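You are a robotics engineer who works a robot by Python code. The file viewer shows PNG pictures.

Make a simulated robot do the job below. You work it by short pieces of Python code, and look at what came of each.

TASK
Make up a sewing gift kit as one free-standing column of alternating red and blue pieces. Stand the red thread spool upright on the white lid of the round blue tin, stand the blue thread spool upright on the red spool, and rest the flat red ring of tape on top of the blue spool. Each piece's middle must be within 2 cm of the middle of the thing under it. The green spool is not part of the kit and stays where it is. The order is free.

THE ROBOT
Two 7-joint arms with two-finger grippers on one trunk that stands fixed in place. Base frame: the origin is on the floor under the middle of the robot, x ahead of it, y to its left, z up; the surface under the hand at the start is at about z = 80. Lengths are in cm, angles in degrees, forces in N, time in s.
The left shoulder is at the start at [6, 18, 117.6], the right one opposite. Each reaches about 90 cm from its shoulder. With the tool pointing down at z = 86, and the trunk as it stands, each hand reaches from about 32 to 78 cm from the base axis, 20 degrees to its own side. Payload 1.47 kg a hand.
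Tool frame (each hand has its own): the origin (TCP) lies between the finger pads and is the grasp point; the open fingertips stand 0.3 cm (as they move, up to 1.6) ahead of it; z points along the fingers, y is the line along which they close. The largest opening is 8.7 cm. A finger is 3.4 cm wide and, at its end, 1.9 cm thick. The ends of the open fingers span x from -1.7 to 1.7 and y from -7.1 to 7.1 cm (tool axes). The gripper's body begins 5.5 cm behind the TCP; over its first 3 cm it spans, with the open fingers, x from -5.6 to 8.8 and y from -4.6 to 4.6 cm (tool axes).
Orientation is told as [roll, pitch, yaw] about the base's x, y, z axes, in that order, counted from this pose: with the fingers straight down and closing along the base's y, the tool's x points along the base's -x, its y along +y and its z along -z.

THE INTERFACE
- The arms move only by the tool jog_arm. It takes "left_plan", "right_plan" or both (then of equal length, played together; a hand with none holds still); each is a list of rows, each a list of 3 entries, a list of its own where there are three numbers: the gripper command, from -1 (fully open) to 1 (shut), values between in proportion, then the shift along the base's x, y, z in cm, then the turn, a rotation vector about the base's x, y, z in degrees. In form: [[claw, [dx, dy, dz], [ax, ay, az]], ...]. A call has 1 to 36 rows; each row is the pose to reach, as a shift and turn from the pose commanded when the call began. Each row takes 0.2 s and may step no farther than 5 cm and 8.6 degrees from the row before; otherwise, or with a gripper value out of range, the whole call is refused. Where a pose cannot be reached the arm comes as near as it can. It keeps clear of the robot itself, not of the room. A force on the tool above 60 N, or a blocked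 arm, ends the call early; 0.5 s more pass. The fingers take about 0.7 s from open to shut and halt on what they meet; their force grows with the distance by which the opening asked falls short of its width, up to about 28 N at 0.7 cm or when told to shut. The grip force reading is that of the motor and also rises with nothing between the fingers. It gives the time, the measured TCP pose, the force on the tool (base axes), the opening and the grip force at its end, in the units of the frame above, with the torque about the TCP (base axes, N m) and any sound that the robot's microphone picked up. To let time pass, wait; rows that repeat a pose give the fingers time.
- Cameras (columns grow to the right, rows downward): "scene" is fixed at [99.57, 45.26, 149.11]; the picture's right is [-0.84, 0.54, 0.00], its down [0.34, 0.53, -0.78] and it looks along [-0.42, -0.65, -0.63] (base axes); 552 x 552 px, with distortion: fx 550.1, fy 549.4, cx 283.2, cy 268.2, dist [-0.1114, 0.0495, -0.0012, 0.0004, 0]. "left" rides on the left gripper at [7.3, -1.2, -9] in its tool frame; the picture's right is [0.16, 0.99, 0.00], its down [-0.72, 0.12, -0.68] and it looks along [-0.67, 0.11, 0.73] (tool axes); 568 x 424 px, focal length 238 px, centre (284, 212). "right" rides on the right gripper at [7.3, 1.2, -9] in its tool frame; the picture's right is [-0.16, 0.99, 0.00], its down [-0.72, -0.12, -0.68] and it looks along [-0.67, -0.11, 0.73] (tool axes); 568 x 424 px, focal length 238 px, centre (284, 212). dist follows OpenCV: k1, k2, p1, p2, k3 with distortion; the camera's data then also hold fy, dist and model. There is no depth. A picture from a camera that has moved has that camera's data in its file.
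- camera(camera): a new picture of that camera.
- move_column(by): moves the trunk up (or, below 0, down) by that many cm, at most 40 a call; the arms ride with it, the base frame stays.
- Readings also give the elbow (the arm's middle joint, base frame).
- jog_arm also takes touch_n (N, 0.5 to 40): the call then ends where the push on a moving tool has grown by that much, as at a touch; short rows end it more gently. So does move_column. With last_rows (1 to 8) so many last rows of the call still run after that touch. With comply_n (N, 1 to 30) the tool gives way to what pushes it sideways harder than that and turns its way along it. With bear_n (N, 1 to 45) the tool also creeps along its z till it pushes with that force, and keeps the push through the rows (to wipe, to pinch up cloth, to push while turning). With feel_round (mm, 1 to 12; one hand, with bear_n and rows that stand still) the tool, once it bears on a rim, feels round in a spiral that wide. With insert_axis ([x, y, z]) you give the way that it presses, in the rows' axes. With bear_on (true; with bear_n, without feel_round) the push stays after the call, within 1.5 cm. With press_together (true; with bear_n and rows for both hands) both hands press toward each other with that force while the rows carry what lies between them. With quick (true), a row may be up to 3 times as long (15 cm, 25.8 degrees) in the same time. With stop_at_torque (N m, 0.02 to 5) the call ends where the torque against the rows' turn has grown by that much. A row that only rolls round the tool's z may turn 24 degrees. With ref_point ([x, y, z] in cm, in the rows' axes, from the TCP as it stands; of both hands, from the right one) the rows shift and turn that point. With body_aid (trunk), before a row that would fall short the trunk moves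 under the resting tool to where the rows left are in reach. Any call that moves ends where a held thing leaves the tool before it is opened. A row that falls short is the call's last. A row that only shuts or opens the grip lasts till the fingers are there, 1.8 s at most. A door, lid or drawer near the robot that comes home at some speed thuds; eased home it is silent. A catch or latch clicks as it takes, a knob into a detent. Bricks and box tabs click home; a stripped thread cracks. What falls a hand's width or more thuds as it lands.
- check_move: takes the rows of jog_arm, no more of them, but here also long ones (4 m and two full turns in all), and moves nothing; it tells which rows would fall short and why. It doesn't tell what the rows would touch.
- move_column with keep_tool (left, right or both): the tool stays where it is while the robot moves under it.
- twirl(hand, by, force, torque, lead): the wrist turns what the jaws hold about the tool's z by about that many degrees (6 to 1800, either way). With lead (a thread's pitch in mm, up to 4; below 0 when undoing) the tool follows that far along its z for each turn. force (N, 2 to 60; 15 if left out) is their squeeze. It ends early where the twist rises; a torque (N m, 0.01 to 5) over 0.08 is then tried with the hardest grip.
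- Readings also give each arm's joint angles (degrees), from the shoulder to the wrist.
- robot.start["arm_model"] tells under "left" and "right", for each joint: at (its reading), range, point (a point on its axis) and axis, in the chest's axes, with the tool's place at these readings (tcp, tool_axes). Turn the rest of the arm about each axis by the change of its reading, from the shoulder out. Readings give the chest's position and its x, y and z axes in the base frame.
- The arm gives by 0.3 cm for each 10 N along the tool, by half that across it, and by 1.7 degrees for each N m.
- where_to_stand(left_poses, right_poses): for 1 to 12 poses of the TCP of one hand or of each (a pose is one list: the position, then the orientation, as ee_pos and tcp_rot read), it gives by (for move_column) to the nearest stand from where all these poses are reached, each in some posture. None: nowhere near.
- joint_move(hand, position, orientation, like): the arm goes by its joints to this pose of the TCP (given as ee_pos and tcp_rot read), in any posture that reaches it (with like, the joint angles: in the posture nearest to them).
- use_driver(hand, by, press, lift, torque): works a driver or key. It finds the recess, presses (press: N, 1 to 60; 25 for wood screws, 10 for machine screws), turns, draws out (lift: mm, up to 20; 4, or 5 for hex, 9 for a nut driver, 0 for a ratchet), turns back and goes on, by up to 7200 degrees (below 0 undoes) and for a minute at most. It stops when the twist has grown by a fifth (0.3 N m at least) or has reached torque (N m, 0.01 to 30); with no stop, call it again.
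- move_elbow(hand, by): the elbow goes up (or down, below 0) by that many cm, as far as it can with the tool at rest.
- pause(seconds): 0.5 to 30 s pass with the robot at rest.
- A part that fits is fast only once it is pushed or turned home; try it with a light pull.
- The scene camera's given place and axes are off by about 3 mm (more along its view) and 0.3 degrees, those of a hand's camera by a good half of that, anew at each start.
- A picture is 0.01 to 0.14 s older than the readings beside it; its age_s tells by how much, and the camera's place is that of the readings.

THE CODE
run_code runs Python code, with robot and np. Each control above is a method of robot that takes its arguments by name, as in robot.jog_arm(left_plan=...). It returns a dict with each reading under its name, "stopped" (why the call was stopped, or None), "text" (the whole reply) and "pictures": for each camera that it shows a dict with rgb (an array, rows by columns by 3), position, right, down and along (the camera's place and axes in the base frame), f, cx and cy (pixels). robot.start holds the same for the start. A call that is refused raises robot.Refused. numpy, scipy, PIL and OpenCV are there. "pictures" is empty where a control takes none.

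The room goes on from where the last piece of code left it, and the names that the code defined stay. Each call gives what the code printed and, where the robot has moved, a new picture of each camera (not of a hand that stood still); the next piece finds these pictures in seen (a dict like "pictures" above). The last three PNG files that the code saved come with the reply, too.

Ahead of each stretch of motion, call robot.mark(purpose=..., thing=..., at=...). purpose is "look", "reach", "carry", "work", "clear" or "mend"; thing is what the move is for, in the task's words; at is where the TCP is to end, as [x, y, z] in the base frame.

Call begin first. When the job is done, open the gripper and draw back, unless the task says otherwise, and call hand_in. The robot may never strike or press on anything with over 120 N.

Request:
begin()

```text
The code runs in /workdir/runs/start0.
t: 0.0
left_ee_pos: [62.41, 15.61, 110.95]
left_tcp_rot: [0.0, -0.1, -0.1]
left_contact_force: [-0.2, 0.4, 0.6]
left_wrist_torque: [-0.01, 0.01, -0.04]
left_width: 8.67
left_grasp_force: 0.1
left_joint angles: [-11.5, 40.2, -7.6, 81.7, -17.2, 61.4, 14.2]
left_elbow: [31.94, 22.25, 143.36]
right_ee_pos: [56.57, -34.58, 113.92]
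right_tcp_rot: [0.1, 0.0, 0.0]
right_contact_force: [-0.2, -0.3, 0.4]
right_wrist_torque: [0.0, 0.01, 0.03]
right_width: 8.69
right_grasp_force: 0.1
right_joint angles: [4.9, 26.5, -9.2, 88.4, -17.5, 61.9, -5.2]
right_elbow: [25.59, -30.57, 145.58]
trunk travel left (down, up): [-17.5, 5.5]
chest position: [2.91, 0.01, 117.53]
chest axes: [[1.0, 0.0, 0.0], [0.0, 1.0, 0.0], [0.0, 0.0, 1.0]]
at 0 s; pictures: scene, right, left
```

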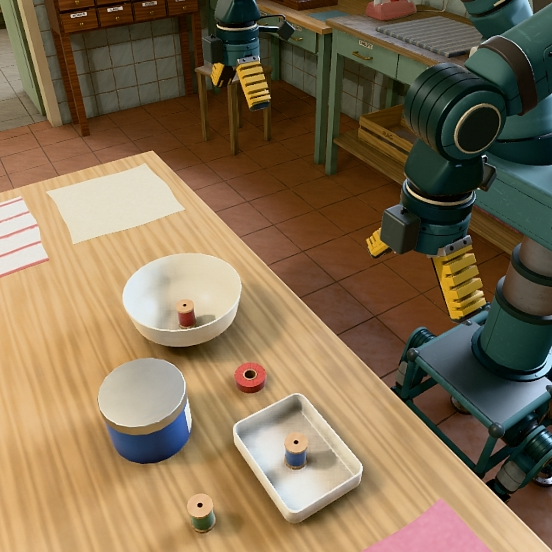

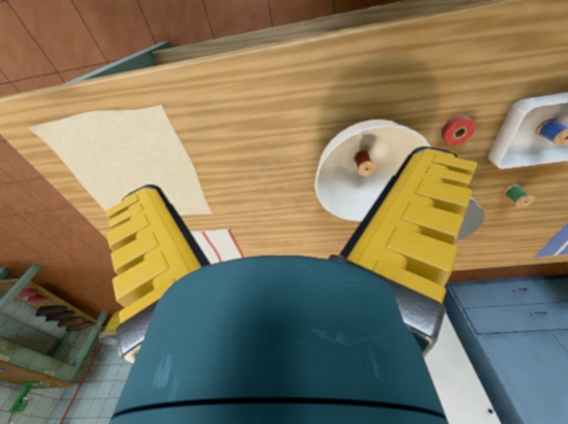

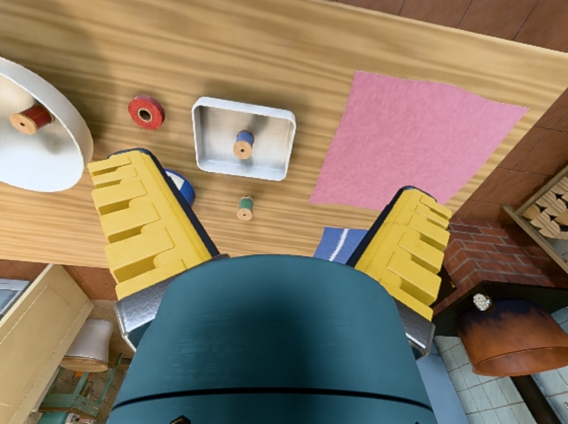

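```python
import cv2
from PIL import Image
S=robot.start
print(S.keys())
for k,p in S['pictures'].items():
    print(k,{a:b for a,b in p.items() if a!='rgb'})
def crop(p,x0,y0,x1,y1,s,name):
    im=Image.fromarray(p['rgb'][y0:y1,x0:x1]).resize(((x1-x0)*s,(y1-y0)*s),Image.BICUBIC); im.save(name)
P0=S['pictures']
crop(P0['scene'],80,230,380,550,3,'a.png')
crop(P0['left'],0,40,320,240,3,'b.png')
crop(P0['right'],300,80,568,260,4,'c.png')
print(S['arm_model'])
```

```text
dict_keys(['stopped', 'text', 't', 'left_ee_pos', 'left_tcp_rot', 'left_contact_force', 'left_wrist_torque', 'left_width', 'left_grasp_force', 'left_joint angles', 'left_elbow', 'right_ee_pos', 'right_tcp_rot', 'right_contact_force', 'right_wrist_torque', 'right_width', 'right_grasp_force', 'right_joint angles', 'right_elbow', 'trunk travel left (down, up)', 'chest position', 'chest axes', 'pictures', 'arm_model'])
scene {'position': array([ 99.57,  45.26, 149.11]), 'right': array([-0.8421,  0.5393,  0.    ]), 'down': array([ 0.3407,  0.532 , -0.7752]), 'along': array([-0.4181, -0.6528, -0.6317]), 'f': 550.1, 'cx': 283.2, 'cy': 268.2, 'fy': 549.4, 'dist': array([-0.1114,  0.0495, -0.0012,  0.0004,  0.    ]), 'model': 'radial', 'age_s': 0.078}
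right {'position': array([ 49.27, -33.46, 122.72]), 'right': array([ 0.1575,  0.9875, -0.0021]), 'down': array([ 0.7236, -0.1139,  0.6808]), 'along': array([ 0.672 , -0.1087, -0.7325]), 'f': 238.3, 'cx': 284.0, 'cy': 212.0, 'age_s': 0.033}
left {'position': array([ 55.29,  14.38, 119.77]), 'right': array([-1.582e-01,  9.874e-01, -4.000e-04]), 'down': array([0.7243, 0.1163, 0.6796]), 'along': array([ 0.6711,  0.1072, -0.7336]), 'f': 238.3, 'cx': 284.0, 'cy': 212.0, 'age_s': 0.04}
{'left': {'at': [-11.47, 40.19, -7.61, 81.73, -17.2, 61.43, 14.24], 'range': [[-129.0, 129.0], [-84.0, 118.0], [-147.0, 147.0], [2.0, 147.0], [-164.0, 164.0], [-115.0, 115.0], [-172.0, 172.0]], 'point': [[3.0, 12.29, -15.56], [3.0, 17.97, 0.0], [9.91, 19.51, 8.32], [28.91, 22.22, 25.49], [39.99, 20.55, 23.5], [59.45, 15.61, 12.58], [59.45, 15.61, 5.58]], 'axis': [[0.0, 0.3429, 0.9394], [0.1988, 0.9206, -0.3361], [-0.6325, -0.1414, -0.7616], [0.0979, 0.9607, -0.2597], [-0.8513, 0.216, 0.4781], [0.246, 0.9693, 0.0], [-0.0001, 0.0001, 1.0]], 'slides': [False, False, False, False, False, False, False], 'tcp': [59.45, 15.61, -6.66], 'tool_axes': [[-1.0, 0.0001, -0.0001], [0.0001, 1.0, -0.0001], [0.0001, -0.0001, -1.0]]}, 'right': {'at': [4.93, 26.52, -9.19, 88.4, -17.54, 61.87, -5.16], 'range': [[-129.0, 129.0], [-84.0, 118.0], [-147.0, 147.0], [2.0, 147.0], [-164.0, 164.0], [-115.0, 115.0], [-172.0, 172.0]], 'point': [[3.0, -12.29, -15.56], [3.0, -17.97, 0.0], [7.86, -21.71, 9.04], [22.44, -30.71, 28.26], [33.47, -32.84, 26.35], [53.53, -34.65, 15.58], [53.53, -34.65, 8.58]], 'axis': [[0.0, 0.3429, -0.9394], [0.0859, 0.9359, 0.3416], [0.4449, -0.3429, 0.8274], [0.2273, 0.9368, 0.266], [0.8784, -0.0792, -0.4714], [0.0899, 0.9959, 0.0002], [0.0, 0.0002, -1.0]], 'slides': [False, False, False, False, False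, False, False], 'tcp': [53.53, -34.65, -3.66], 'tool_axes': [[-1.0, 0.0, 0.0], [0.0, 1.0, 0.0002], [0.0, 0.0002, -1.0]]}}
at 0 s; pictures: a.png, b.png, c.png
```

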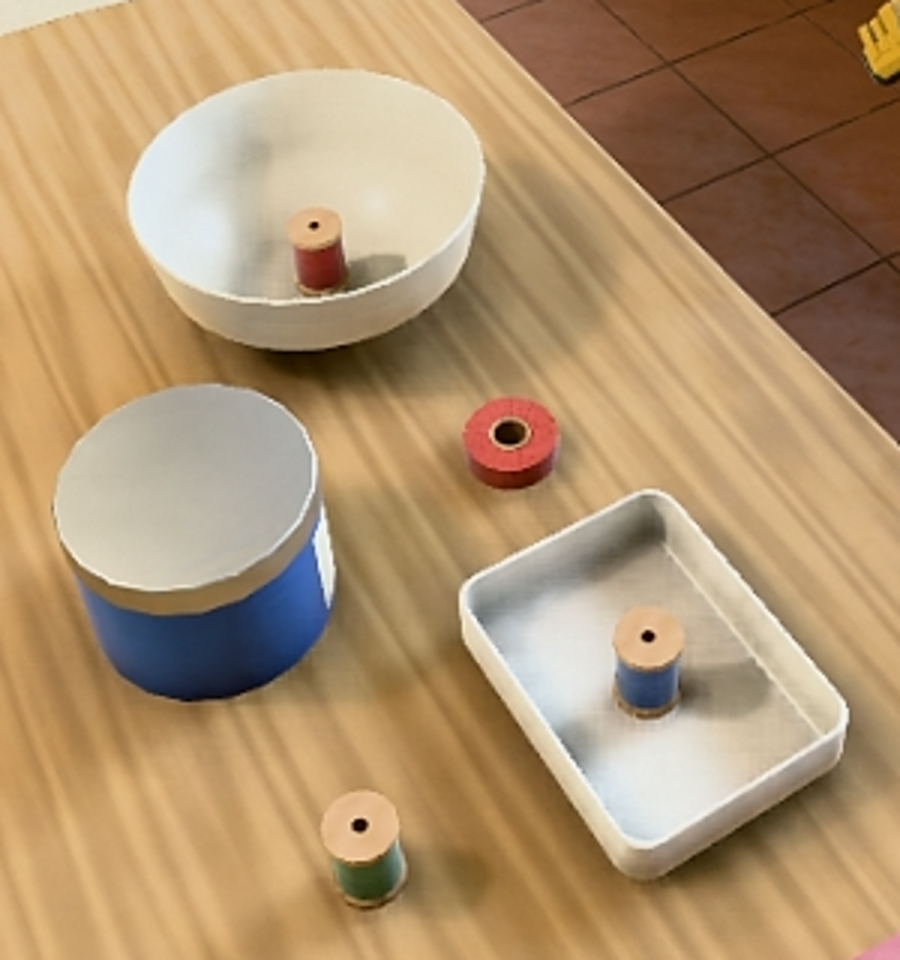

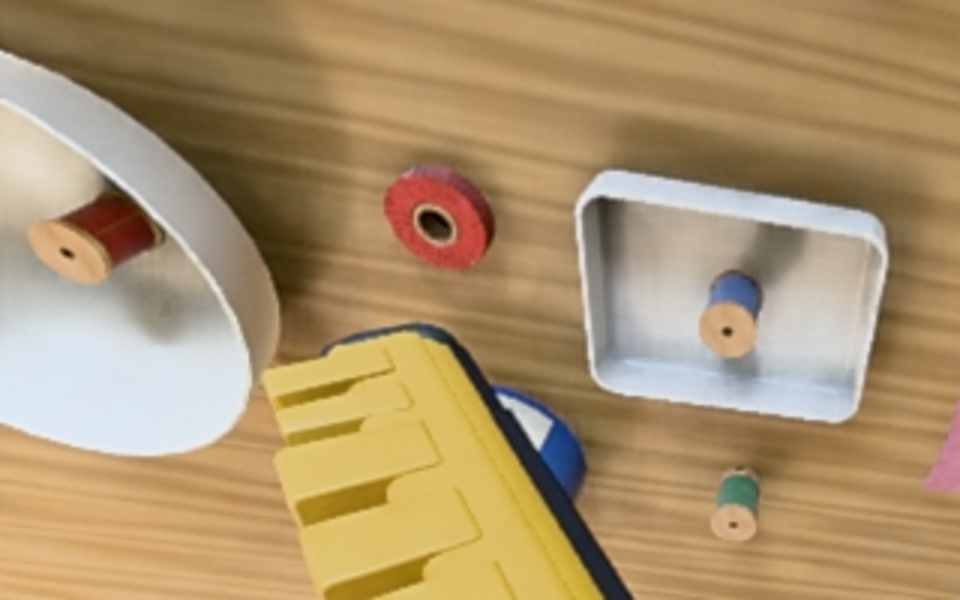

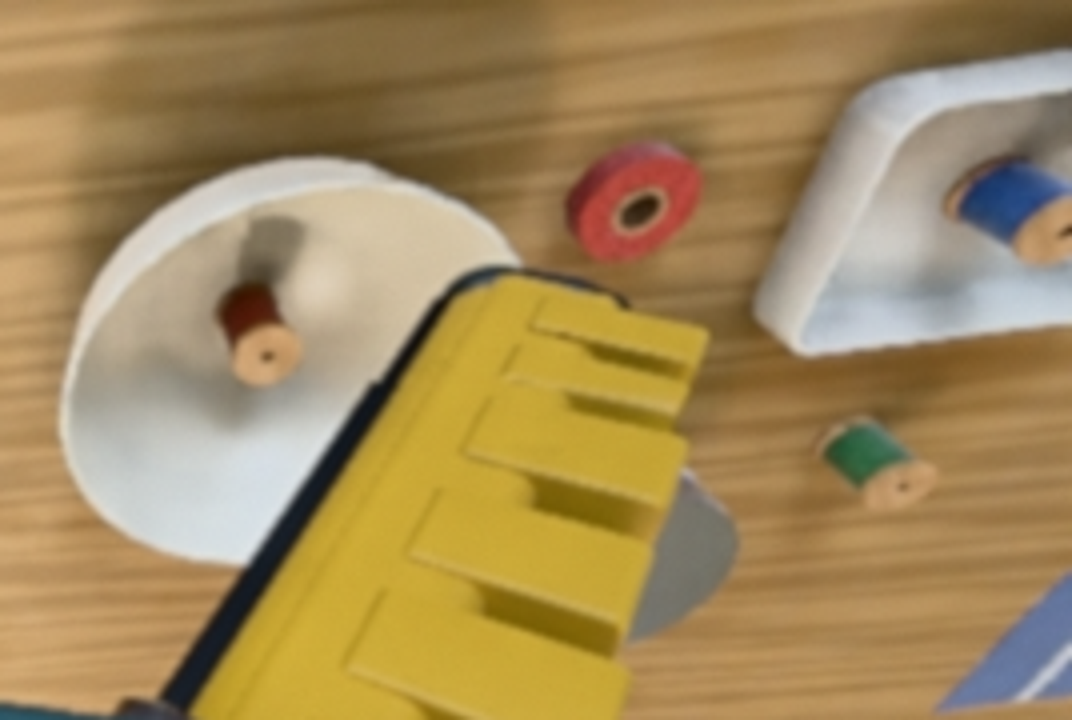

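```python
def ray(p,u,v):
    if 'dist' in p:
        K=np.array([[p['f'],0,p['cx']],[0,p['fy'],p['cy']],[0,0,1]])
        x,y=cv2.undistortPoints(np.array([[[u,v]]],float),K,np.array(p['dist']))[0,0]
    else:
        x=(u-p['cx'])/p['f']; y=(v-p['cy'])/p['f']
    d=np.array(p['along'])+x*np.array(p['right'])+y*np.array(p['down'])
    return np.array(p['position'],float),d/np.linalg.norm(d)
def proj(p,X):
    X=np.atleast_2d(X)-p['position']
    c=np.stack([X@p['right'],X@p['down'],X@p['along']],1)
    if 'dist' in p:
        K=np.array([[p['f'],0,p['cx']],[0,p['fy'],p['cy']],[0,0,1]])
        return cv2.projectPoints(c,np.zeros(3),np.zeros(3),K,np.array(p['dist']))[0][:,0]
    return c[:,:2]/c[:,2:]*p['f']+[p['cx'],p['cy']]
def tri(rs):
    A=np.zeros((3,3));b=np.zeros(3)
    for o,d in rs:
        M=np.eye(3)-np.outer(d,d);A+=M;b+=M@o
    X=np.linalg.solve(A,b)
    return X.round(2),[round(float(np.linalg.norm(np.cross(X-o,d))),2) for o,d in rs]
def onz(p,u,v,z):
    o,d=ray(p,u,v); return o+d*(z-o[2])/d[2]
sc=lambda x,y:(80+x/3,230+y/3); lf=lambda x,y:(x/3,40+y/3); rt=lambda x,y:(300+x/4,80+y/4)
s,l,r=P0['scene'],P0['left'],P0['right']
print('red',tri([ray(s,*sc(314,226)),ray(l,*lf(67,252)),ray(r,*rt(267,356))]))
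print('blue',tri([ray(s,*sc(648,636)),ray(l,*lf(727,331)),ray(r,*rt(1069,230))]))
print('green',tri([ray(s,*sc(360,825)),ray(l,*lf(733,524)),ray(r,*rt(902,486))]))
print('tape',tri([ray(s,*sc(510,432)),ray(l,*lf(434,223)),ray(r,*rt(639,210))]))
def circfit(pts):
    pts=np.array(pts)[:,:2]
    A=np.c_[2*pts,np.ones(len(pts))];b=(pts**2).sum(1)
    c=np.linalg.lstsq(A,b,rcond=None)[0];R=np.sqrt(c[2]+c[0]**2+c[1]**2)
    return c[:2].round(2),round(R,2),np.round(np.std(np.linalg.norm(pts-c[:2],axis=1)),3)
lid=[(56,505),(75,443),(130,400),(205,384),(270,399),(308,437),(317,480),(300,530),(245,572),(170,590),(110,582),(70,550)]
for z in (86,87,88,89,90,91): print('lid',z,circfit([onz(s,*sc(*q),z) for q in lid]))
bot=[(97,640),(120,675),(160,696),(200,700),(250,690),(300,657),(328,615)]
for z in (79.5,80,80.5): print('bot',z,circfit([onz(s,*sc(*q),z) for q in bot]))
bowl=[(128,205),(160,135),(230,86),(320,69),(400,83),(465,125),(484,175),(460,235),(390,283),(290,302),(200,288),(148,252)]
bl=[(0,100),(80,155),(160,230),(220,300),(248,370),(235,425),(180,453),(100,452),(0,423)]
br=[(65,410),(90,330),(160,255),(260,202),(370,183),(450,205),(510,250),(80,480),(150,540),(240,563)]
for z in (85,86,87,88,89): print('bowl',z,circfit([onz(s,*sc(*q),z) for q in bowl]),circfit([onz(l,*lf(*q),z) for q in bl]),circfit([onz(r,*rt(*q),z) for q in br]))
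for a,b in (((652,492),(590,195)),((463,590),(598,383)),((638,848),(850,417)),((845,718),(880,245))):
    print('tray',tri([ray(s,*sc(*a)),ray(l,*lf(*b))]))
```

```text
red (array([ 76.22, -22.23,  84.29]), [0.31, 0.19, 0.27])
blue (array([75.12, 10.78, 84.43]), [0.28, 0.12, 0.35])
green (array([90.1 , 11.79, 83.95]), [0.3, 0.17, 0.37])
tape (array([73.12, -5.26, 81.2 ]), [0.31, 0.11, 0.31])
lid 86 (array([90.  , -7.38]), np.float64(6.3), np.float64(0.102))
lid 87 (array([90.16, -6.54]), np.float64(6.2), np.float64(0.1))
lid 88 (array([90.31, -5.71]), np.float64(6.1), np.float64(0.099))
lid 89 (array([90.46, -4.87]), np.float64(6.0), np.float64(0.097))
lid 90 (array([90.61, -4.04]), np.float64(5.9), np.float64(0.096))
lid 91 (array([90.76, -3.21]), np.float64(5.8), np.float64(0.094))
bot 79.5 (array([90.52, -5.42]), np.float64(5.97), np.float64(0.012))
bot 80 (array([90.59, -5.05]), np.float64(5.93), np.float64(0.012))
bot 80.5 (array([90.65, -4.69]), np.float64(5.89), np.float64(0.012))
bowl 85 (array([ 75.34, -25.69]), np.float64(10.41), np.float64(0.148)) (array([ 78.4 , -26.02]), np.float64(10.81), np.float64(0.132)) (array([ 78.42, -20.93]), np.float64(10.76), np.float64(0.086))
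bowl 86 (array([ 75.72, -24.58]), np.float64(10.25), np.float64(0.146)) (array([ 77.73, -24.86]), np.float64(10.5), np.float64(0.128)) (array([ 77.65, -21.26]), np.float64(10.47), np.float64(0.083))
bowl 87 (array([ 76.1 , -23.48]), np.float64(10.08), np.float64(0.144)) (array([ 77.07, -23.7 ]), np.float64(10.19), np.float64(0.124)) (array([ 76.87, -21.59]), np.float64(10.19), np.float64(0.081))
bowl 88 (array([ 76.47, -22.37]), np.float64(9.92), np.float64(0.141)) (array([ 76.4 , -22.54]), np.float64(9.88), np.float64(0.12)) (array([ 76.1 , -21.93]), np.float64(9.9), np.float64(0.079))
bowl 89 (array([ 76.85, -21.26]), np.float64(9.76), np.float64(0.139)) (array([ 75.74, -21.38]), np.float64(9.57), np.float64(0.117)) (array([ 75.33, -22.26]), np.float64(9.62), np.float64(0.076))
tray (array([69.87,  3.16, 82.59]), [0.25, 0.25])
tray (array([80.77,  2.99, 82.76]), [0.03, 0.03])
tray (array([80.84, 18.29, 82.79]), [0.05, 0.05])
tray (array([69.83, 18.18, 82.85]), [0.01, 0.01])
at 0 s; pictures: none, as the robot has not moved
```

```python
crop(s,350,130,520,330,5,'a.png')
crop(s,190,0,310,120,7,'b.png')
from scipy.spatial.transform import Rotation as Rot
AM=S['arm_model']
def fk(hand,q,full=False):
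    m=AM[hand]; R=np.eye(3); t=np.zeros(3); pts=[]
    for i in range(7):
        a=np.array(m['axis'][i]);a=a/np.linalg.norm(a);p=np.array(m['point'][i])
        pts.append(R@p+t)
        Ri=Rot.from_rotvec(a*np.radians(q[i]-m['at'][i])).as_matrix()
        t=t+R@(p-Ri@p); R=R@Ri
    X=R@np.array(m['tcp'])+t; T=R@np.array(m['tool_axes']).T
    return (X,T,pts) if full else (X,T)
for j4 in (2,5,10,15,20,25,30,40):
    q=list(AM['right']['at']);q[3]=j4
    X,T,pts=fk('right',q,True); print(j4,np.linalg.norm(pts[5]-pts[1]).round(2))
R0=np.diag([-1.,1,-1])
def Rtool(tilt,az,up=True):
    # fingers lean by tilt from straight down toward azimuth az; up: camera on the upper side
    return (Rot.from_euler('z',az,degrees=True)*Rot.from_euler('y',-tilt,degrees=True)*Rot.from_euler('z',180 if up else 0,degrees=True))
def rpy(Rr): return list(Rr.as_euler('xyz',degrees=True))
for tilt in (30,45,50,55,60,65,70):
    w=robot.where_to_stand(right_poses=[[90.5,-5,91.2]+rpy(Rtool(tilt,9))])
    print(tilt,w['text'])
print('table edge',[onz(s,*q,80).round(1) for q in ((153,151),(300,300),(500,500))])
```

```text
2 70.12
5 70.26
10 70.38
15 70.38
20 70.24
25 69.96
30 69.56
40 68.35
30 by: None
45 by: None
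50 by: None
55 by: None
60 by: None
65 by: None
70 by: None
table edge [array([ 56.4, -88.1,  80. ]), array([ 56.3, -16.6,  80. ]), array([56., 31., 80.])]
at 0 s; pictures: scene, a.png, b.png
```

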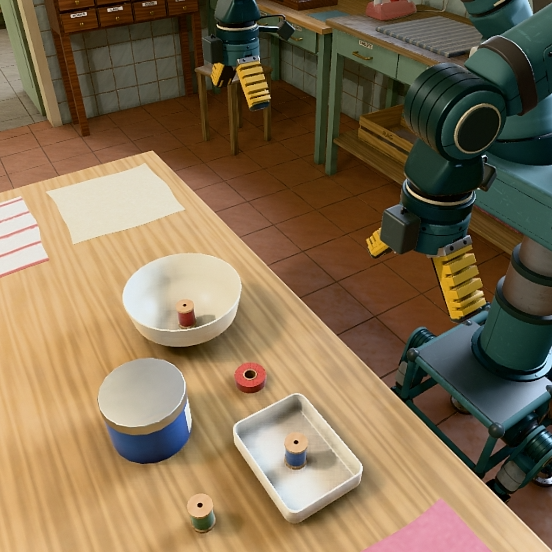

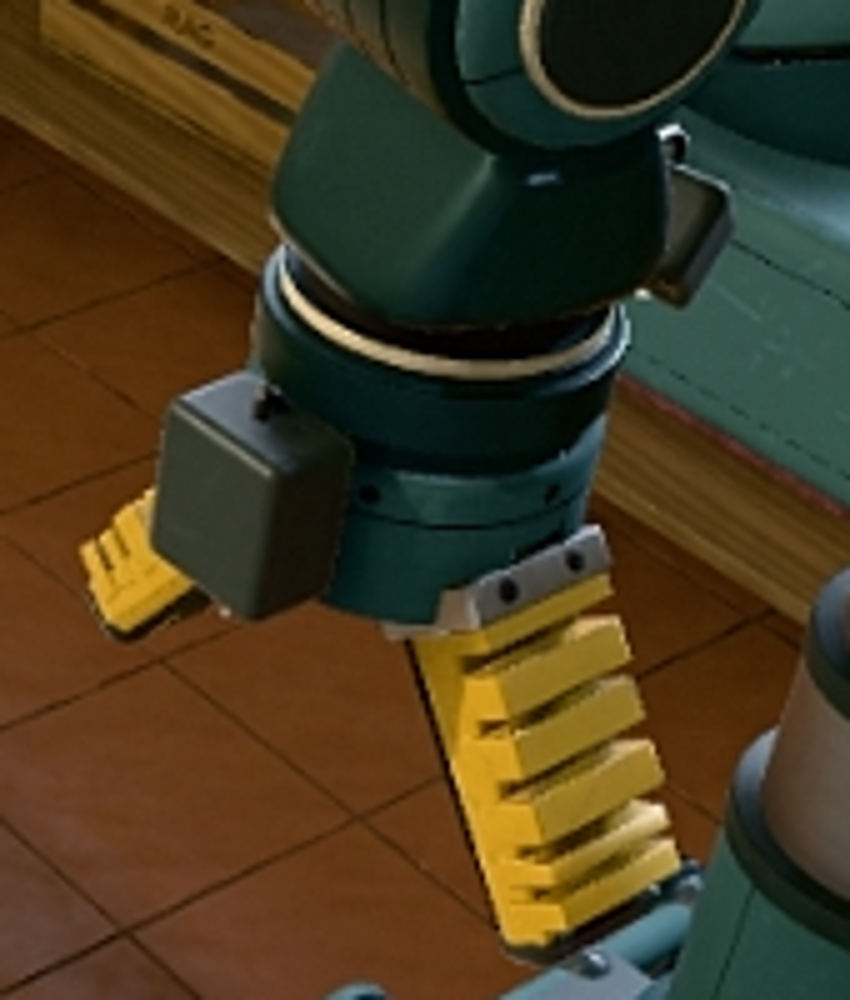

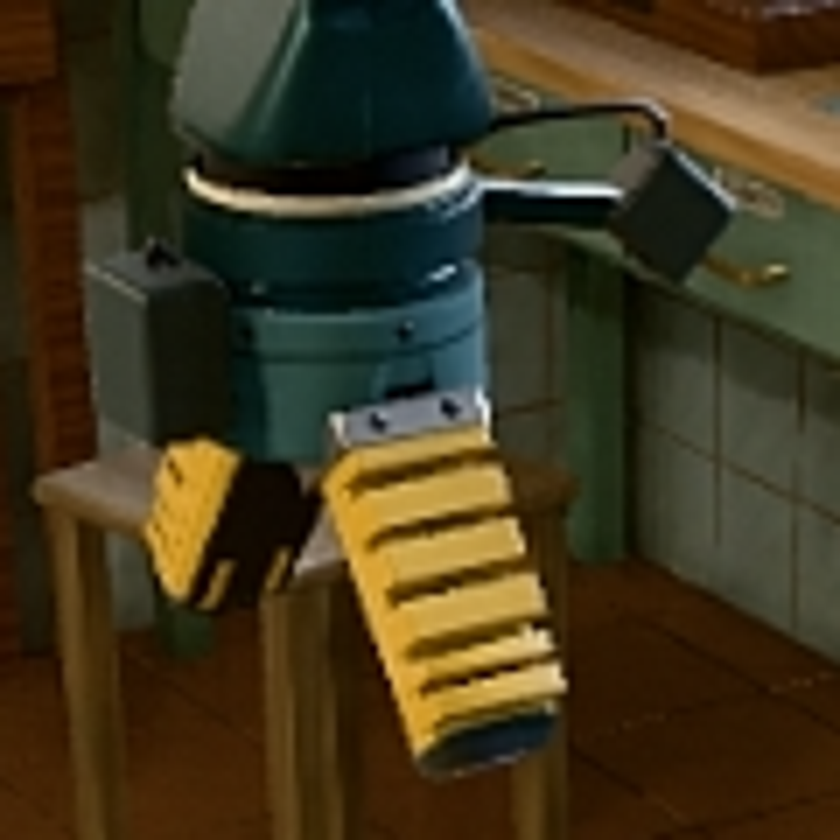

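```python
for up in (False,True):
  for tilt in (45,60,75,90):
    out=[]
    for x in (82,85,87,89,90.5):
        w=robot.where_to_stand(right_poses=[[x,-5,91.2]+rpy(Rtool(tilt,9,up))])
        out.append((x,w['text']))
    print(up,tilt,out)
# finger shape in the tool frame
def toolcam(hand):
    sg=1 if hand=='right' else -1
    p=P0[hand]; T=Rot.from_euler('xyz',S[hand+'_tcp_rot'],degrees=True).as_matrix()@R0
    return dict(position=T.T@(p['position']-np.array(S[hand+'_ee_pos'])),right=T.T@p['right'],down=T.T@p['down'],along=T.T@p['along'],f=p['f'],cx=p['cx'],cy=p['cy'])
tc=toolcam('right');print(tc)
def onx(p,u,v,x):
    o,d=ray(p,u,v); return (o+d*(x-o[0])/d[0]).round(2)
for q in ((341,254),(395,175),(412,153),(477,162),(445,303)): print(q,onx(tc,*q,1.7))
for q in ((210,263),(160,190),(108,210),(118,308)): print(q,onx(tc,*q,1.7))
crop(r,90,130,490,370,3,'a.png')
```

```text
False 45 [(82, 'by: -10.0'), (85, 'by: -10.0'), (87, 'by: None'), (89, 'by: None'), (90.5, 'by: None')]
False 60 [(82, 'by: -10.0'), (85, 'by: -10.0'), (87, 'by: -10.0'), (89, 'by: None'), (90.5, 'by: None')]
False 75 [(82, 'by: -10.0'), (85, 'by: -10.0'), (87, 'by: -10.0'), (89, 'by: -10.0'), (90.5, 'by: None')]
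solution.py:74: UserWarning: Gimbal lock detected. Setting third angle to zero since it is not possible to uniquely determine all angles.
False 90 [(82, 'by: -10.0'), (85, 'by: -10.0'), (87, 'by: -10.0'), (89, 'by: -10.0'), (90.5, 'by: None')]
True 45 [(82, 'by: -10.0'), (85, 'by: -10.0'), (87, 'by: None'), (89, 'by: None'), (90.5, 'by: None')]
True 60 [(82, 'by: -10.0'), (85, 'by: -10.0'), (87, 'by: -10.0'), (89, 'by: None'), (90.5, 'by: None')]
True 75 [(82, 'by: -10.0'), (85, 'by: -10.0'), (87, 'by: -10.0'), (89, 'by: -10.0'), (90.5, 'by: None')]
True 90 [(82, 'by: -10.0'), (85, 'by: -10.0'), (87, 'by: -10.0'), (89, 'by: -10.0'), (90.5, 'by: None')]
{'position': array([ 7.3       ,  1.13535718, -8.79803183]), 'right': array([-0.1575    ,  0.98749483,  0.00382351]), 'down': array([-0.7236    , -0.11271161, -0.68099776]), 'along': array([-0.672     , -0.10997829,  0.73230917]), 'f': 238.3, 'cx': 284.0, 'cy': 212.0}
(341, 254) [ 1.7   1.85 -4.7 ]
(395, 175) [ 1.7   4.39 -1.37]
(412, 153) [ 1.7   5.48 -0.04]
(477, 162) [ 1.7  7.3 -1.2]
(445, 303) [ 1.7   3.87 -6.28]
(210, 263) [ 1.7  -2.04 -4.58]
(160, 190) [ 1.7  -5.43 -0.31]
(108, 210) [ 1.7  -7.41 -1.31]
(118, 308) [ 1.7  -4.4  -5.81]
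at 0 s; pictures: scene, a.png
```

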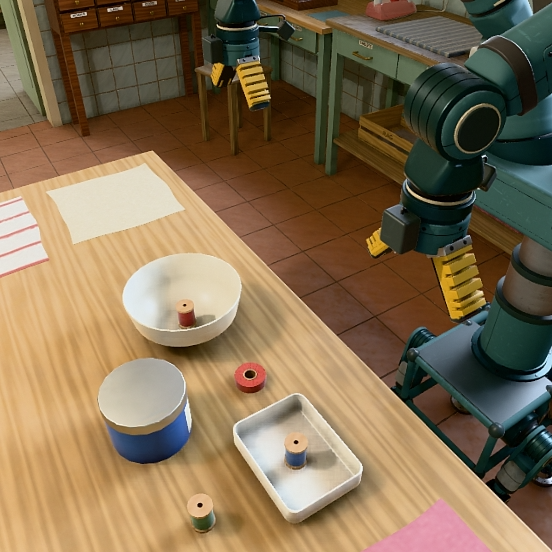

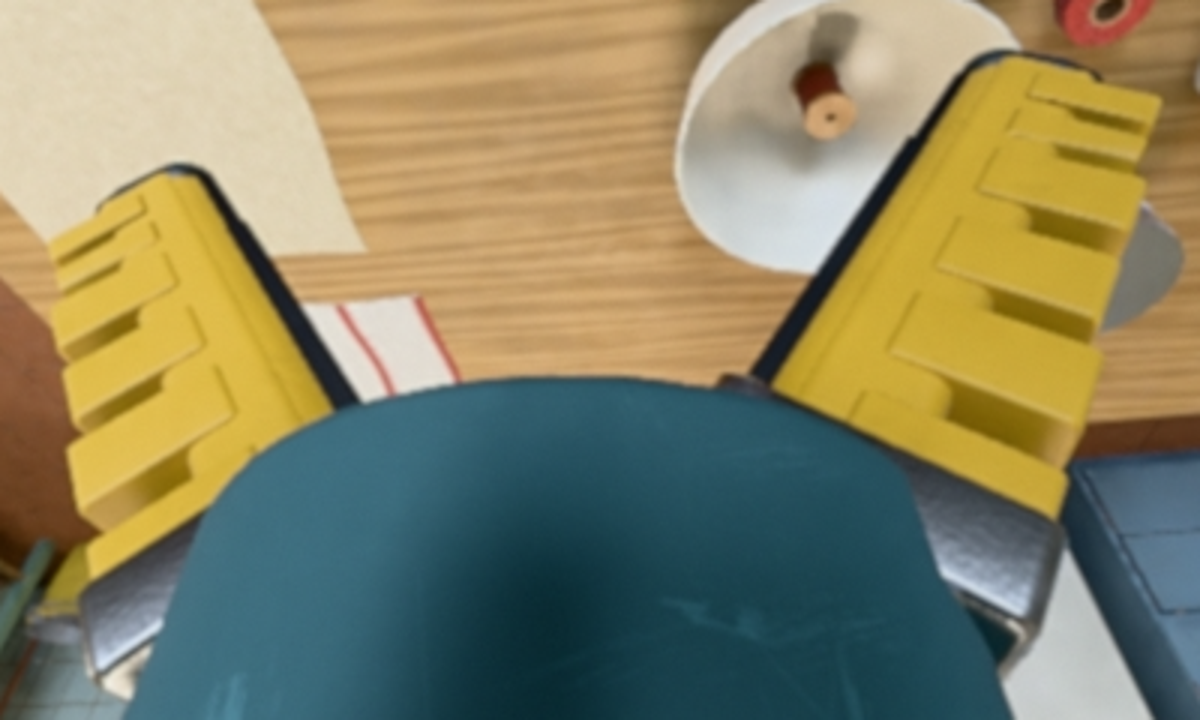

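```python
cur={'right':(np.array(S['right_ee_pos']),Rot.from_euler('xyz',S['right_tcp_rot'],degrees=True)),
     'left':(np.array(S['left_ee_pos']),Rot.from_euler('xyz',S['left_tcp_rot'],degrees=True))}
def row(hand,g,X,Rr):
    p,R=cur[hand]
    return [float(g),[float(v) for v in np.array(X)-p],[float(v) for v in (Rr*R.inv()).as_rotvec(degrees=True)]]
for tilt in (45,50,55,60,65):
    c=robot.check_move(right_plan=[row('right',-1,[80,-8,110],Rtool(tilt,9,False)),row('right',-1,[90.5,-5,91.2+13],Rtool(tilt,9,False))])
    print(tilt,c['text'])
print(c.keys())
```

```text
45 right hand would fall short: row 2 (row 2: the arm is stretched; short by 1.6 cm and 0.0 degrees; no clear posture reaches the last pose from here; with body_aid the robot looks for a place from which the rows are in reach)
50 right hand would fall short: row 2 (row 2: the arm is stretched; short by 0.3 cm and 0.0 degrees; no clear posture reaches the last pose from here; with body_aid the robot looks for a place from which the rows are in reach)
55 every row is in reach
60 every row is in reach
65 every row is in reach
dict_keys(['stopped', 'text', 'every row is in reach', 'pictures'])
at 0 s; pictures: scene
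```

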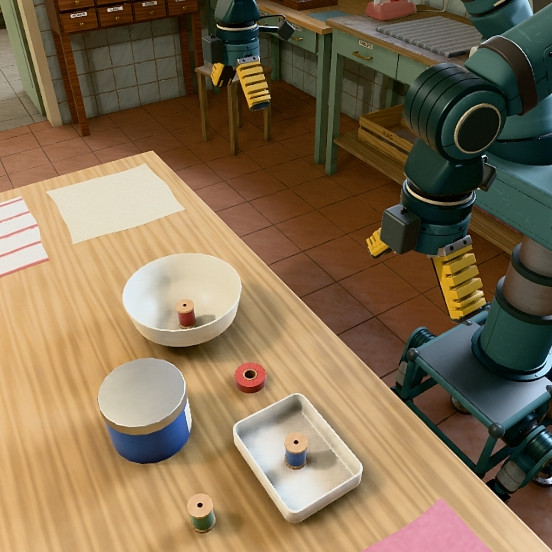

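```python
Lp=np.array(S['left_ee_pos'])
for q in ((155,545),(252,620),(277,468),(168,403)):
    print('box',(onx(s,350+q[0]/5,130+q[1]/5,Lp[0]+5.6)-Lp).round(2))
def wid(a,b,z): return np.linalg.norm(onz(s,*sc(*a),z)-onz(s,*sc(*b),z)).round(2)
print('red',wid((288,228),(342,228),84.3),'blue',wid((613,637),(684,637),84.4),'thread',wid((617,680),(678,680),82.4),'green',wid((321,827),(400,827),84),'tape',wid((463,434),(558,434),81.4))
DZ=12.5
def chk(seq):
    rows=[row('right',-1,[X[0],X[1],X[2]+DZ],R) for X,R in seq]
    return robot.check_move(right_plan=rows)['text']
def Rroll(tilt,az,roll): return Rot.from_euler('z',az,degrees=True)*Rot.from_euler('y',-tilt,degrees=True)*Rot.from_euler('z',roll,degrees=True)
for sg in (1,-1):
  for azA in (-25,-12,0,12,25):
    seq=[([62,-31,100],Rroll(5,azA/3,60*sg)),([68,-27,99],Rroll(12,azA*2/3,120*sg)),([73,-23,94],Rtool(20,azA)),([76.2,-22.3,83.5],Rtool(20,azA)),([75,-22,94],Rtool(20,azA)),
     ([65,-7,93],Rtool(20,0)),([65,-7,83],Rtool(20,0)),([65,-7,83],Rtool(58,0)),([72,-6,95],Rtool(58,3)),([90.2,-5,94],Rtool(58,6)),([90.2,-5,91.5],Rtool(58,6)),([82,-5,97],Rtool(58,6)),
     ([72,10,90],Rtool(58,10)),([75,10.8,83.5],Rtool(58,10)),([76,8,98],Rtool(58,10)),([90.2,-5,98],Rtool(58,6)),([90.2,-5,95.5],Rtool(58,6)),([82,-5,100],Rtool(58,6)),([72.7,-5.3,82.4],Rtool(56,0)),([76,-5,100],Rtool(56,0)),([90,-5,101],Rtool(56,6)),([90,-5,99],Rtool(56,6))]
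    try: print(sg,azA,chk(seq))
    except Exception as e: print(sg,azA,e)
```

```text
box [ 5.6  -1.83  6.39]
box [5.6  1.   6.37]
box [5.6  0.99 9.86]
box [ 5.6  -1.99  9.62]
red 3.13 blue 3.2 thread 2.77 green 3.28 tape 5.01
1 -25 right hand would fall short: row 13, 14, 15 (row 13: the arm would meet the other arm; short by 5.6 cm and 1.0 degrees; another posture of the arm reaches the last pose; with body_aid the robot looks for a place from which the rows are in reach)
1 -12 right hand would fall short: row 13, 14, 15 (row 13: the arm would meet the other arm; short by 5.6 cm and 1.0 degrees; another posture of the arm reaches the last pose; with body_aid the robot looks for a place from which the rows are in reach)
1 0 right hand would fall short: row 13, 14, 15 (row 13: the arm would meet the other arm; short by 5.6 cm and 1.0 degrees; another posture of the arm reaches the last pose; with body_aid the robot looks for a place from which the rows are in reach)
1 12 right hand would fall short: row 13, 14, 15 (row 13: the arm would meet the other arm; short by 5.6 cm and 1.0 degrees; another posture of the arm reaches the last pose; with body_aid the robot looks for a place from which the rows are in reach)
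1 25 right hand would fall short: row 13, 14, 15 (row 13: the arm would meet the other arm; short by 5.6 cm and 1.0 degrees; another posture of the arm reaches the last pose; with body_aid the robot looks for a place from which the rows are in reach)
-1 -25 right hand would fall short: row 13, 14, 15 (row 13: the arm would meet the other arm; short by 5.4 cm and 1.0 degrees; another posture of the arm reaches the last pose; with body_aid the robot looks for a place from which the rows are in reach)
-1 -12 right hand would fall short: row 13, 14, 15 (row 13: the arm would meet the other arm; short by 5.1 cm and 1.0 degrees; another posture of the arm reaches the last pose; with body_aid the robot looks for a place from which the rows are in reach)
-1 0 right hand would fall short: row 13, 14, 15 (row 13: the arm would meet the other arm; short by 5.9 cm and 1.0 degrees; another posture of the arm reaches the last pose; with body_aid the robot looks for a place from which the rows are in reach)
-1 12 right hand would fall short: row 13, 14, 15 (row 13: the arm would meet the other arm; short by 5.6 cm and 1.0 degrees; another posture of the arm reaches the last pose; with body_aid the robot looks for a place from which the rows are in reach)
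-1 25 right hand would fall short: row 13, 14, 15 (row 13: the arm would meet the other arm; short by 5.6 cm and 1.0 degrees; another posture of the arm reaches the last pose; with body_aid the robot looks for a place from which the rows are in reach)
at 0 s; pictures: scene
```

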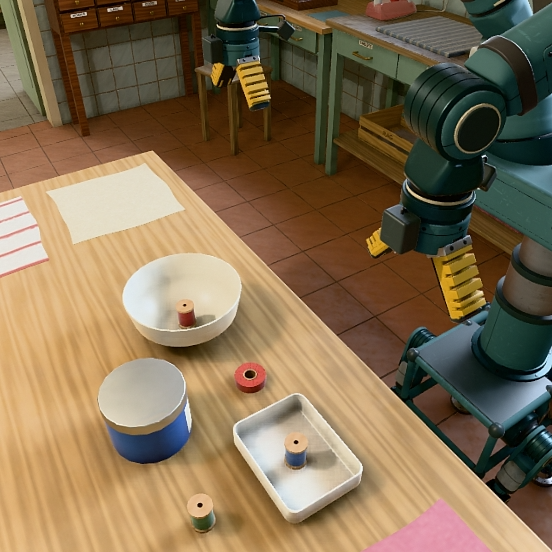

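```python
lim=np.array(AM['right']['range'])
def ikstep(q,X,T,chest,it=6,push=True):
    q=np.array(q,float)
    for _ in range(it):
        x,t=fk('right',q); J=np.zeros((6,7))
        for i in range(7):
            d=q.copy();d[i]+=0.01;x2,t2=fk('right',d)
            J[:3,i]=(x2-x)/0.01;J[3:,i]=Rot.from_matrix(t2@t.T).as_rotvec()*30/0.01
        e=np.r_[X-chest-x,Rot.from_matrix(T@t.T).as_rotvec()*30]
        Jp=J.T@np.linalg.inv(J@J.T+1e-4*np.eye(6))
        g=np.clip(lim[:,0]+20-q,0,None)-np.clip(q-lim[:,1]+20,0,None); g[3]=0
        dq=Jp@e+(np.eye(7)-np.linalg.pinv(J)@J)@g*0.3*push
        q+=dq/max(1,abs(dq).max()/15)
    return q
from scipy.spatial.transform import Slerp
def sim(seq,q,p,R,chest):
    tot=np.zeros(7)
    for X,Rn in seq:
        X=np.array(X,float); n=int(max(np.linalg.norm(X-p)/3,(Rn*R.inv()).magnitude()*57.3/6))+1
        sl=Slerp([0,1],Rot.concatenate([R,Rn]));mx=0
        for k in range(1,n+1):
            q2=ikstep(q,p+(X-p)*k/n,sl(k/n).as_matrix()@R0,chest); tot+=abs(q2-q);mx=max(mx,abs(q2-q).max()); q=q2
        p,R=X,Rn
        print(X,q.round(0),'elbow',(fk('right',q,True)[2][3]+chest).round(0),'max',round(mx))
    print(tot.round(0))
for sg in (1,-1):
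    azA=-10*sg
    seq=[([62,-31,100],Rroll(5,azA/3,60*sg)),([68,-27,99],Rroll(12,azA*2/3,120*sg)),([73,-23,94],Rtool(20,azA)),([76.2,-22.3,83.5],Rtool(20,azA)),([75,-22,94],Rtool(20,azA)),
     ([65,-7,93],Rtool(20,0)),([65,-7,83],Rtool(20,0)),([65,-7,83],Rtool(58,0)),([72,-6,95],Rtool(58,3)),([90.2,-5,94],Rtool(58,6)),([90.2,-5,91.5],Rtool(58,6)),([82,-5,97],Rtool(58,6)),
     ([72,10,90],Rtool(58,10)),([75,10.8,83.5],Rtool(58,10)),([76,8,98],Rtool(58,10)),([90.2,-5,98],Rtool(58,6)),([90.2,-5,95.5],Rtool(58,6)),([82,-5,100],Rtool(58,6)),([72.7,-5.3,82.4],Rtool(56,0)),([76,-5,100],Rtool(56,0)),([90,-5,101],Rtool(56,6)),([90,-5,99],Rtool(56,6))]
    print(sg); sim(seq,np.array(S['right_joint angles']),cur['right'][0]-[0,0,DZ],cur['right'][1],np.array([2.91,0,117.53-DZ]))
```

```text
1
[ 62. -31. 100.] [ 10.  33.   3.  82. -25.  59. -53.] elbow [ 29. -31. 131.] max 5
[ 68. -27.  99.] [  12.   40.   14.   75.  -36.   57. -100.] elbow [ 32. -31. 127.] max 5
[ 73. -23.  94.] [  12.   50.   20.   72.  -51.   49. -144.] elbow [ 36. -30. 123.] max 5
[ 76.2 -22.3  83.5] [  12.   64.   17.   62.  -54.   44. -144.] elbow [ 40. -28. 115.] max 4
[ 75. -22.  94.] [  11.   53.   20.   65.  -51.   52. -146.] elbow [ 37. -29. 121.] max 3
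[65. -7. 93.] [  -1.   45.   18.   92.  -59.   43. -127.] elbow [ 34. -24. 127.] max 5
[65. -7. 83.] [  -2.   54.   11.   93.  -68.   33. -118.] elbow [ 38. -23. 123.] max 3
[65. -7. 83.] [  -1.   57.    9.  111. -155.   51.  -37.] elbow [ 38. -23. 121.] max 23
[72. -6. 95.] [  -6.   47.    8.   99. -138.   32.  -54.] elbow [ 35. -22. 127.] max 4
[90.2 -5.  94. ] [  -5.   77.   12.   35.  -68.   20. -139.] elbow [ 42. -16. 111.] max 31
[90.2 -5.  91.5] [  -5.   79.   11.   35.  -70.   18. -137.] elbow [ 42. -15. 109.] max 2
[82. -5. 97.] [ -17.   58.  -11.   72. -115.   11.  -71.] elbow [ 37. -15. 123.] max 26
[72. 10. 90.] [ -21.   62.    5.   86. -133.   33.  -54.] elbow [ 38. -11. 122.] max 6
[75.  10.8 83.5] [ -18.   73.    4.   75. -136.   32.  -53.] elbow [ 40.  -9. 116.] max 4
[76.  8. 98.] [ -24.   57.   -2.   79. -114.   22.  -72.] elbow [ 36. -11. 125.] max 7
[90.2 -5.  98. ] [  -5.   75.   17.   35.  -67.   24. -144.] elbow [ 42. -16. 112.] max 14
[90.2 -5.  95.5] [  -5.   76.   15.   35.  -69.   22. -141.] elbow [ 42. -16. 111.] max 3
[ 82.  -5. 100.] [-20.  56. -16.  72. -98.   8. -85.] elbow [ 36. -14. 125.] max 15
[72.7 -5.3 82.4] [  -5.   63.    6.   93. -147.   38.  -45.] elbow [ 40. -20. 119.] max 20
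[ 76.  -5. 100.] [ -17.   48.   -4.   87. -111.   23.  -73.] elbow [ 34. -17. 128.] max 9
[ 90.  -5. 101.] [  -6.   74.   21.   31.  -63.   30. -152.] elbow [ 42. -16. 113.] max 20
[90. -5. 99.] [  -5.   75.   19.   32.  -64.   28. -150.] elbow [ 42. -16. 112.] max 3
[175. 256. 297. 388. 533. 293. 740.]
-1
[ 62. -31. 100.] [ -5.  34. -20.  82.  -9.  57.  50.] elbow [ 29. -27. 132.] max 6
[ 68. -27.  99.] [-13.  43. -30.  75.   4.  52. 102.] elbow [ 33. -22. 130.] max 5
[ 73. -23.  94.] [-17.  53. -38.  71.  23.  42. 150.] elbow [ 36. -18. 126.] max 5
[ 76.2 -22.3  83.5] [-10.  66. -34.  61.  26.  38. 150.] elbow [ 40. -18. 117.] max 4
[ 75. -22.  94.] [-17.  57. -38.  64.  23.  45. 152.] elbow [ 37. -17. 124.] max 3
[65. -7. 93.] [-50.  62. -60.  92.  46.  36. 159.] elbow [ 29.  -2. 128.] max 6
[65. -7. 83.] [-44.  69. -52.  93.  56.  27. 150.] elbow [ 33.  -1. 123.] max 4
[65. -7. 83.] [ -7.  56.   1. 111.  24. -49. 150.] elbow [ 38. -20. 123.] max 20
[72. -6. 95.] [-14.  47.  -3.  99.  38. -28. 135.] elbow [ 34. -19. 128.] max 4
[90.2 -5.  94. ] [-24.  86. -62.  35.  68.  20. 153.] elbow [ 41.  -7. 110.] max 21
[90.2 -5.  91.5] [-22.  88. -61.  35.  69.  18. 151.] elbow [ 41.  -8. 108.] max 2
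[82. -5. 97.] [-17.  58. -11.  72.  65. -11. 109.] elbow [ 37. -15. 123.] max 22
[72. 10. 90.] [-21.  62.   5.  86.  47. -33. 126.] elbow [ 38. -11. 122.] max 6
[75.  10.8 83.5] [-18.  73.   4.  75.  44. -32. 127.] elbow [ 40.  -9. 116.] max 4
[76.  8. 98.] [-24.  57.  -2.  79.  66. -23. 108.] elbow [ 36. -11. 125.] max 7
[90.2 -5.  98. ] [ -5.  75.  17.  35. 113. -24.  36.] elbow [ 42. -16. 112.] max 14
[90.2 -5.  95.5] [ -5.  76.  15.  35. 111. -22.  39.] elbow [ 42. -16. 111.] max 3
[ 82.  -5. 100.] [-20.  56. -16.  72.  82.  -8.  95.] elbow [ 36. -14. 125.] max 15
[72.7 -5.3 82.4] [ -5.  63.   6.  93.  33. -38. 136.] elbow [ 40. -20. 119.] max 20
[ 76.  -5. 100.] [-18.  48.  -5.  87.  69. -23. 107.] elbow [ 34. -17. 128.] max 9
[ 90.  -5. 101.] [ -6.  74.  20.  31. 118. -30.  28.] elbow [ 42. -16. 113.] max 20
[90. -5. 99.] [ -5.  75.  19.  32. 116. -28.  30.] elbow [ 42. -16. 112.] max 3
[240. 286. 377. 389. 460. 358. 644.]
at 0 s; pictures: none, as the robot has not moved
```

```python
from scipy.ndimage import gaussian_filter1d
G=lambda w: float(np.clip(1-2*w/8.7,-1,1))
st={'p':cur['right'][0].copy(),'R':cur['right'][1],'w':8.7}
def upd(res,show=True):
    st['p']=np.array(res['right_ee_pos'],float); st['R']=Rot.from_euler('xyz',res['right_tcp_rot'],degrees=True); st['res']=res
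    if show:
        print({k:res.get(k) for k in ('stopped','t','right_ee_pos','right_tcp_rot','right_contact_force','right_width','right_grasp_force','right_joint angles','right_elbow','chest position')})
        for ln in res['text'].split('\n'):
            if 'sound' in ln or 'short' in ln: print(ln)
def plan(wps,v=3.5,a=7.5,blend=2.0,ramp=3):
    """wps: (pos,Rot,opening[,speed factor]); rounded corners, eased ends"""
    P=[st['p']]+[np.array(w[0],float) for w in wps]; Rs=[st['R']]+[w[1] for w in wps]; W=[st['w']]+[w[2] for w in wps]
    T=[0]
    for i,w in enumerate(wps):
        f=w[3] if len(w)>3 else 1
        T.append(T[-1]+max(np.linalg.norm(P[i+1]-P[i])/v,np.degrees((Rs[i+1]*Rs[i].inv()).magnitude())/a,0.2)/f)
    Q=[Rs[0].as_quat()]
    for R in Rs[1:]:
        q=R.as_quat(); Q.append(q if q@Q[-1]>0 else -q)
    Y=np.c_[np.array(P),np.array(Q),np.array(W)]
    n=int(np.ceil(T[-1]+ramp)); T=np.array(T)*(n-ramp)/T[-1]+ramp/2
    out=[]
    for k in range(1,n+1):
        ts=k+np.linspace(-ramp/2,ramp/2,31)
        y=np.array([np.interp(ts,T,Y[:,j]).mean() for j in range(8)])
        out.append((y[:3],Rot.from_quat(y[3:7]),y[7]))
    return out
def torows(pl): return [[G(w),[float(x) for x in p-st['p']],[float(x) for x in (R*st['R'].inv()).as_rotvec(degrees=True)]] for p,R,w in pl]
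def go(wps,v=3.5,a=7.5,ramp=3,check=True,**kw):
    pl=plan(wps,v,a,ramp=ramp); rows=torows(pl)
    if check:
        c=robot.check_move(right_plan=rows)
        if 'every row is in reach' not in c['text']: raise RuntimeError(c['text'])
    res=robot.jog_arm(right_plan=rows,**kw); st['w']=wps[-1][2]; print('rows',len(rows)); upd(res); return res
def grip(w):
    res=robot.jog_arm(right_plan=[[G(w),[0,0,0],[0,0,0]]]); st['w']=w; upd(res); return res
def zax(R): return R.apply([0,0,-1.])
RA=Rtool(20,-12)
pre=np.array([76.2,-22.3,83.8])-8*zax(RA)
robot.mark(purpose='reach',thing='red thread spool',at=[76.2,-22.3,83.8])
res=robot.move_column(by=-12.5,keep_tool='left'); upd(res); print(res['left_ee_pos'],res['left_elbow'])
go([([65.5,-27.5,99.5],Rroll(10,-6,90),7.2),(pre,RA,5.8)],a=7.9)
```

```text
{'stopped': None, 't': 2.4, 'right_ee_pos': [56.53, -34.64, 101.41], 'right_tcp_rot': [0.1, 0.0, 0.0], 'right_contact_force': [0.8, -0.4, 0.1], 'right_width': 8.69, 'right_grasp_force': 0.0, 'right_joint angles': [4.9, 26.5, -9.2, 88.4, -17.5, 61.9, -5.2], 'right_elbow': [25.09, -30.37, 133.7], 'chest position': [2.95, 0.14, 105.06]}
[62.42, 15.61, 111.05] [29.04, 22.03, 132.94]
rows 25
{'stopped': None, 't': 7.9, 'right_ee_pos': [73.6, -21.7, 91.35], 'right_tcp_rot': [-0.4, 20.2, 167.8], 'right_contact_force': [0.9, -0.8, 0.3], 'right_width': 5.94, 'right_grasp_force': 3.5, 'right_joint angles': [10.7, 52.4, 17.8, 71.7, -53.0, 47.0, -139.5], 'right_elbow': [36.7, -29.18, 121.9], 'chest position': [2.96, 0.14, 105.06]}
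at 8 s; pictures: scene, right
```

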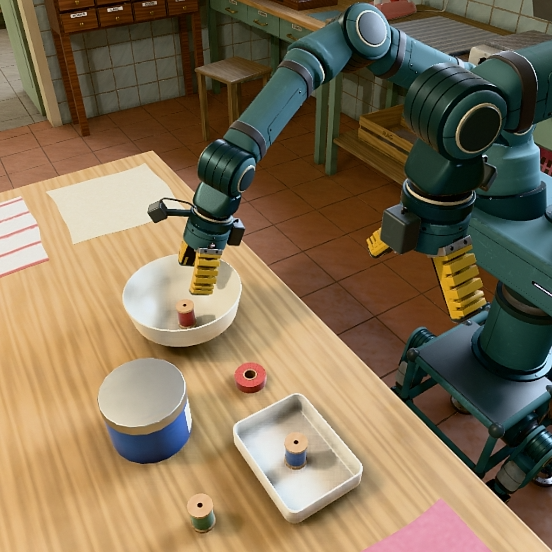

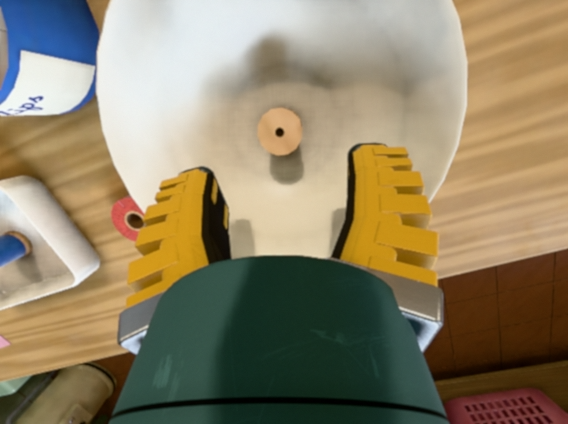

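```python
r1=seen['right']; s1=seen['scene']
crop(r1,230,85,330,185,8,'a.png'); crop(r1,100,130,460,340,3,'b.png')
def dark(p,u,v,rad=5):
    g=p['rgb'].astype(float).sum(2); u0,v0=int(u),int(v)
    w=g[v0-rad:v0+rad+1,u0-rad:u0+rad+1]; hi=np.percentile(w,80); m=np.clip((hi-w)/(hi-w.min())-0.25,0,None)
    yy,xx=np.mgrid[v0-rad:v0+rad+1,u0-rad:u0+rad+1]
    return ((m*xx).sum()/m.sum()+.5,(m*yy).sum()/m.sum()+.5)
h=dark(r1,279,132,8);print(h,r1['position'])
for z in (84,84.3,84.6): print(onz(r1,*h,z))
print(tri([ray(r1,*h),ray(l,*lf(67,252)),ray(r,*rt(267,356))]))
print(tri([ray(r1,*h),ray(s,*sc(314,226))]))
print('tape',tri([ray(r1,134.5,221.5),ray(l,*lf(434,223)),ray(r,*rt(639,210))]))
T=st['R'].as_matrix()@R0
print(T.T@(r1['position']-st['p']),T.T@r1['along'],T.T@r1['right'])
```

```text
(np.float64(279.7031512213314), np.float64(132.4312418422525)) [ 76.89 -23.73 102.17]
[ 76.09116371 -21.92510109  84.        ]
[ 76.10435308 -21.95490129  84.3       ]
[ 76.11754245 -21.98470149  84.6       ]
(array([ 76.  , -22.06,  84.49]), [0.14, 0.1, 0.09])
(array([ 76.35, -22.04,  84.53]), [0.25, 0.25])
tape (array([72.97, -5.12, 81.45]), [0.23, 0.1, 0.2])
[ 7.15664042  1.22675905 -8.90477176] [-0.66996452 -0.10668693  0.73477186] [-0.15849577  0.9873298  -0.00116909]
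at 8 s; pictures: a.png, b.png
```

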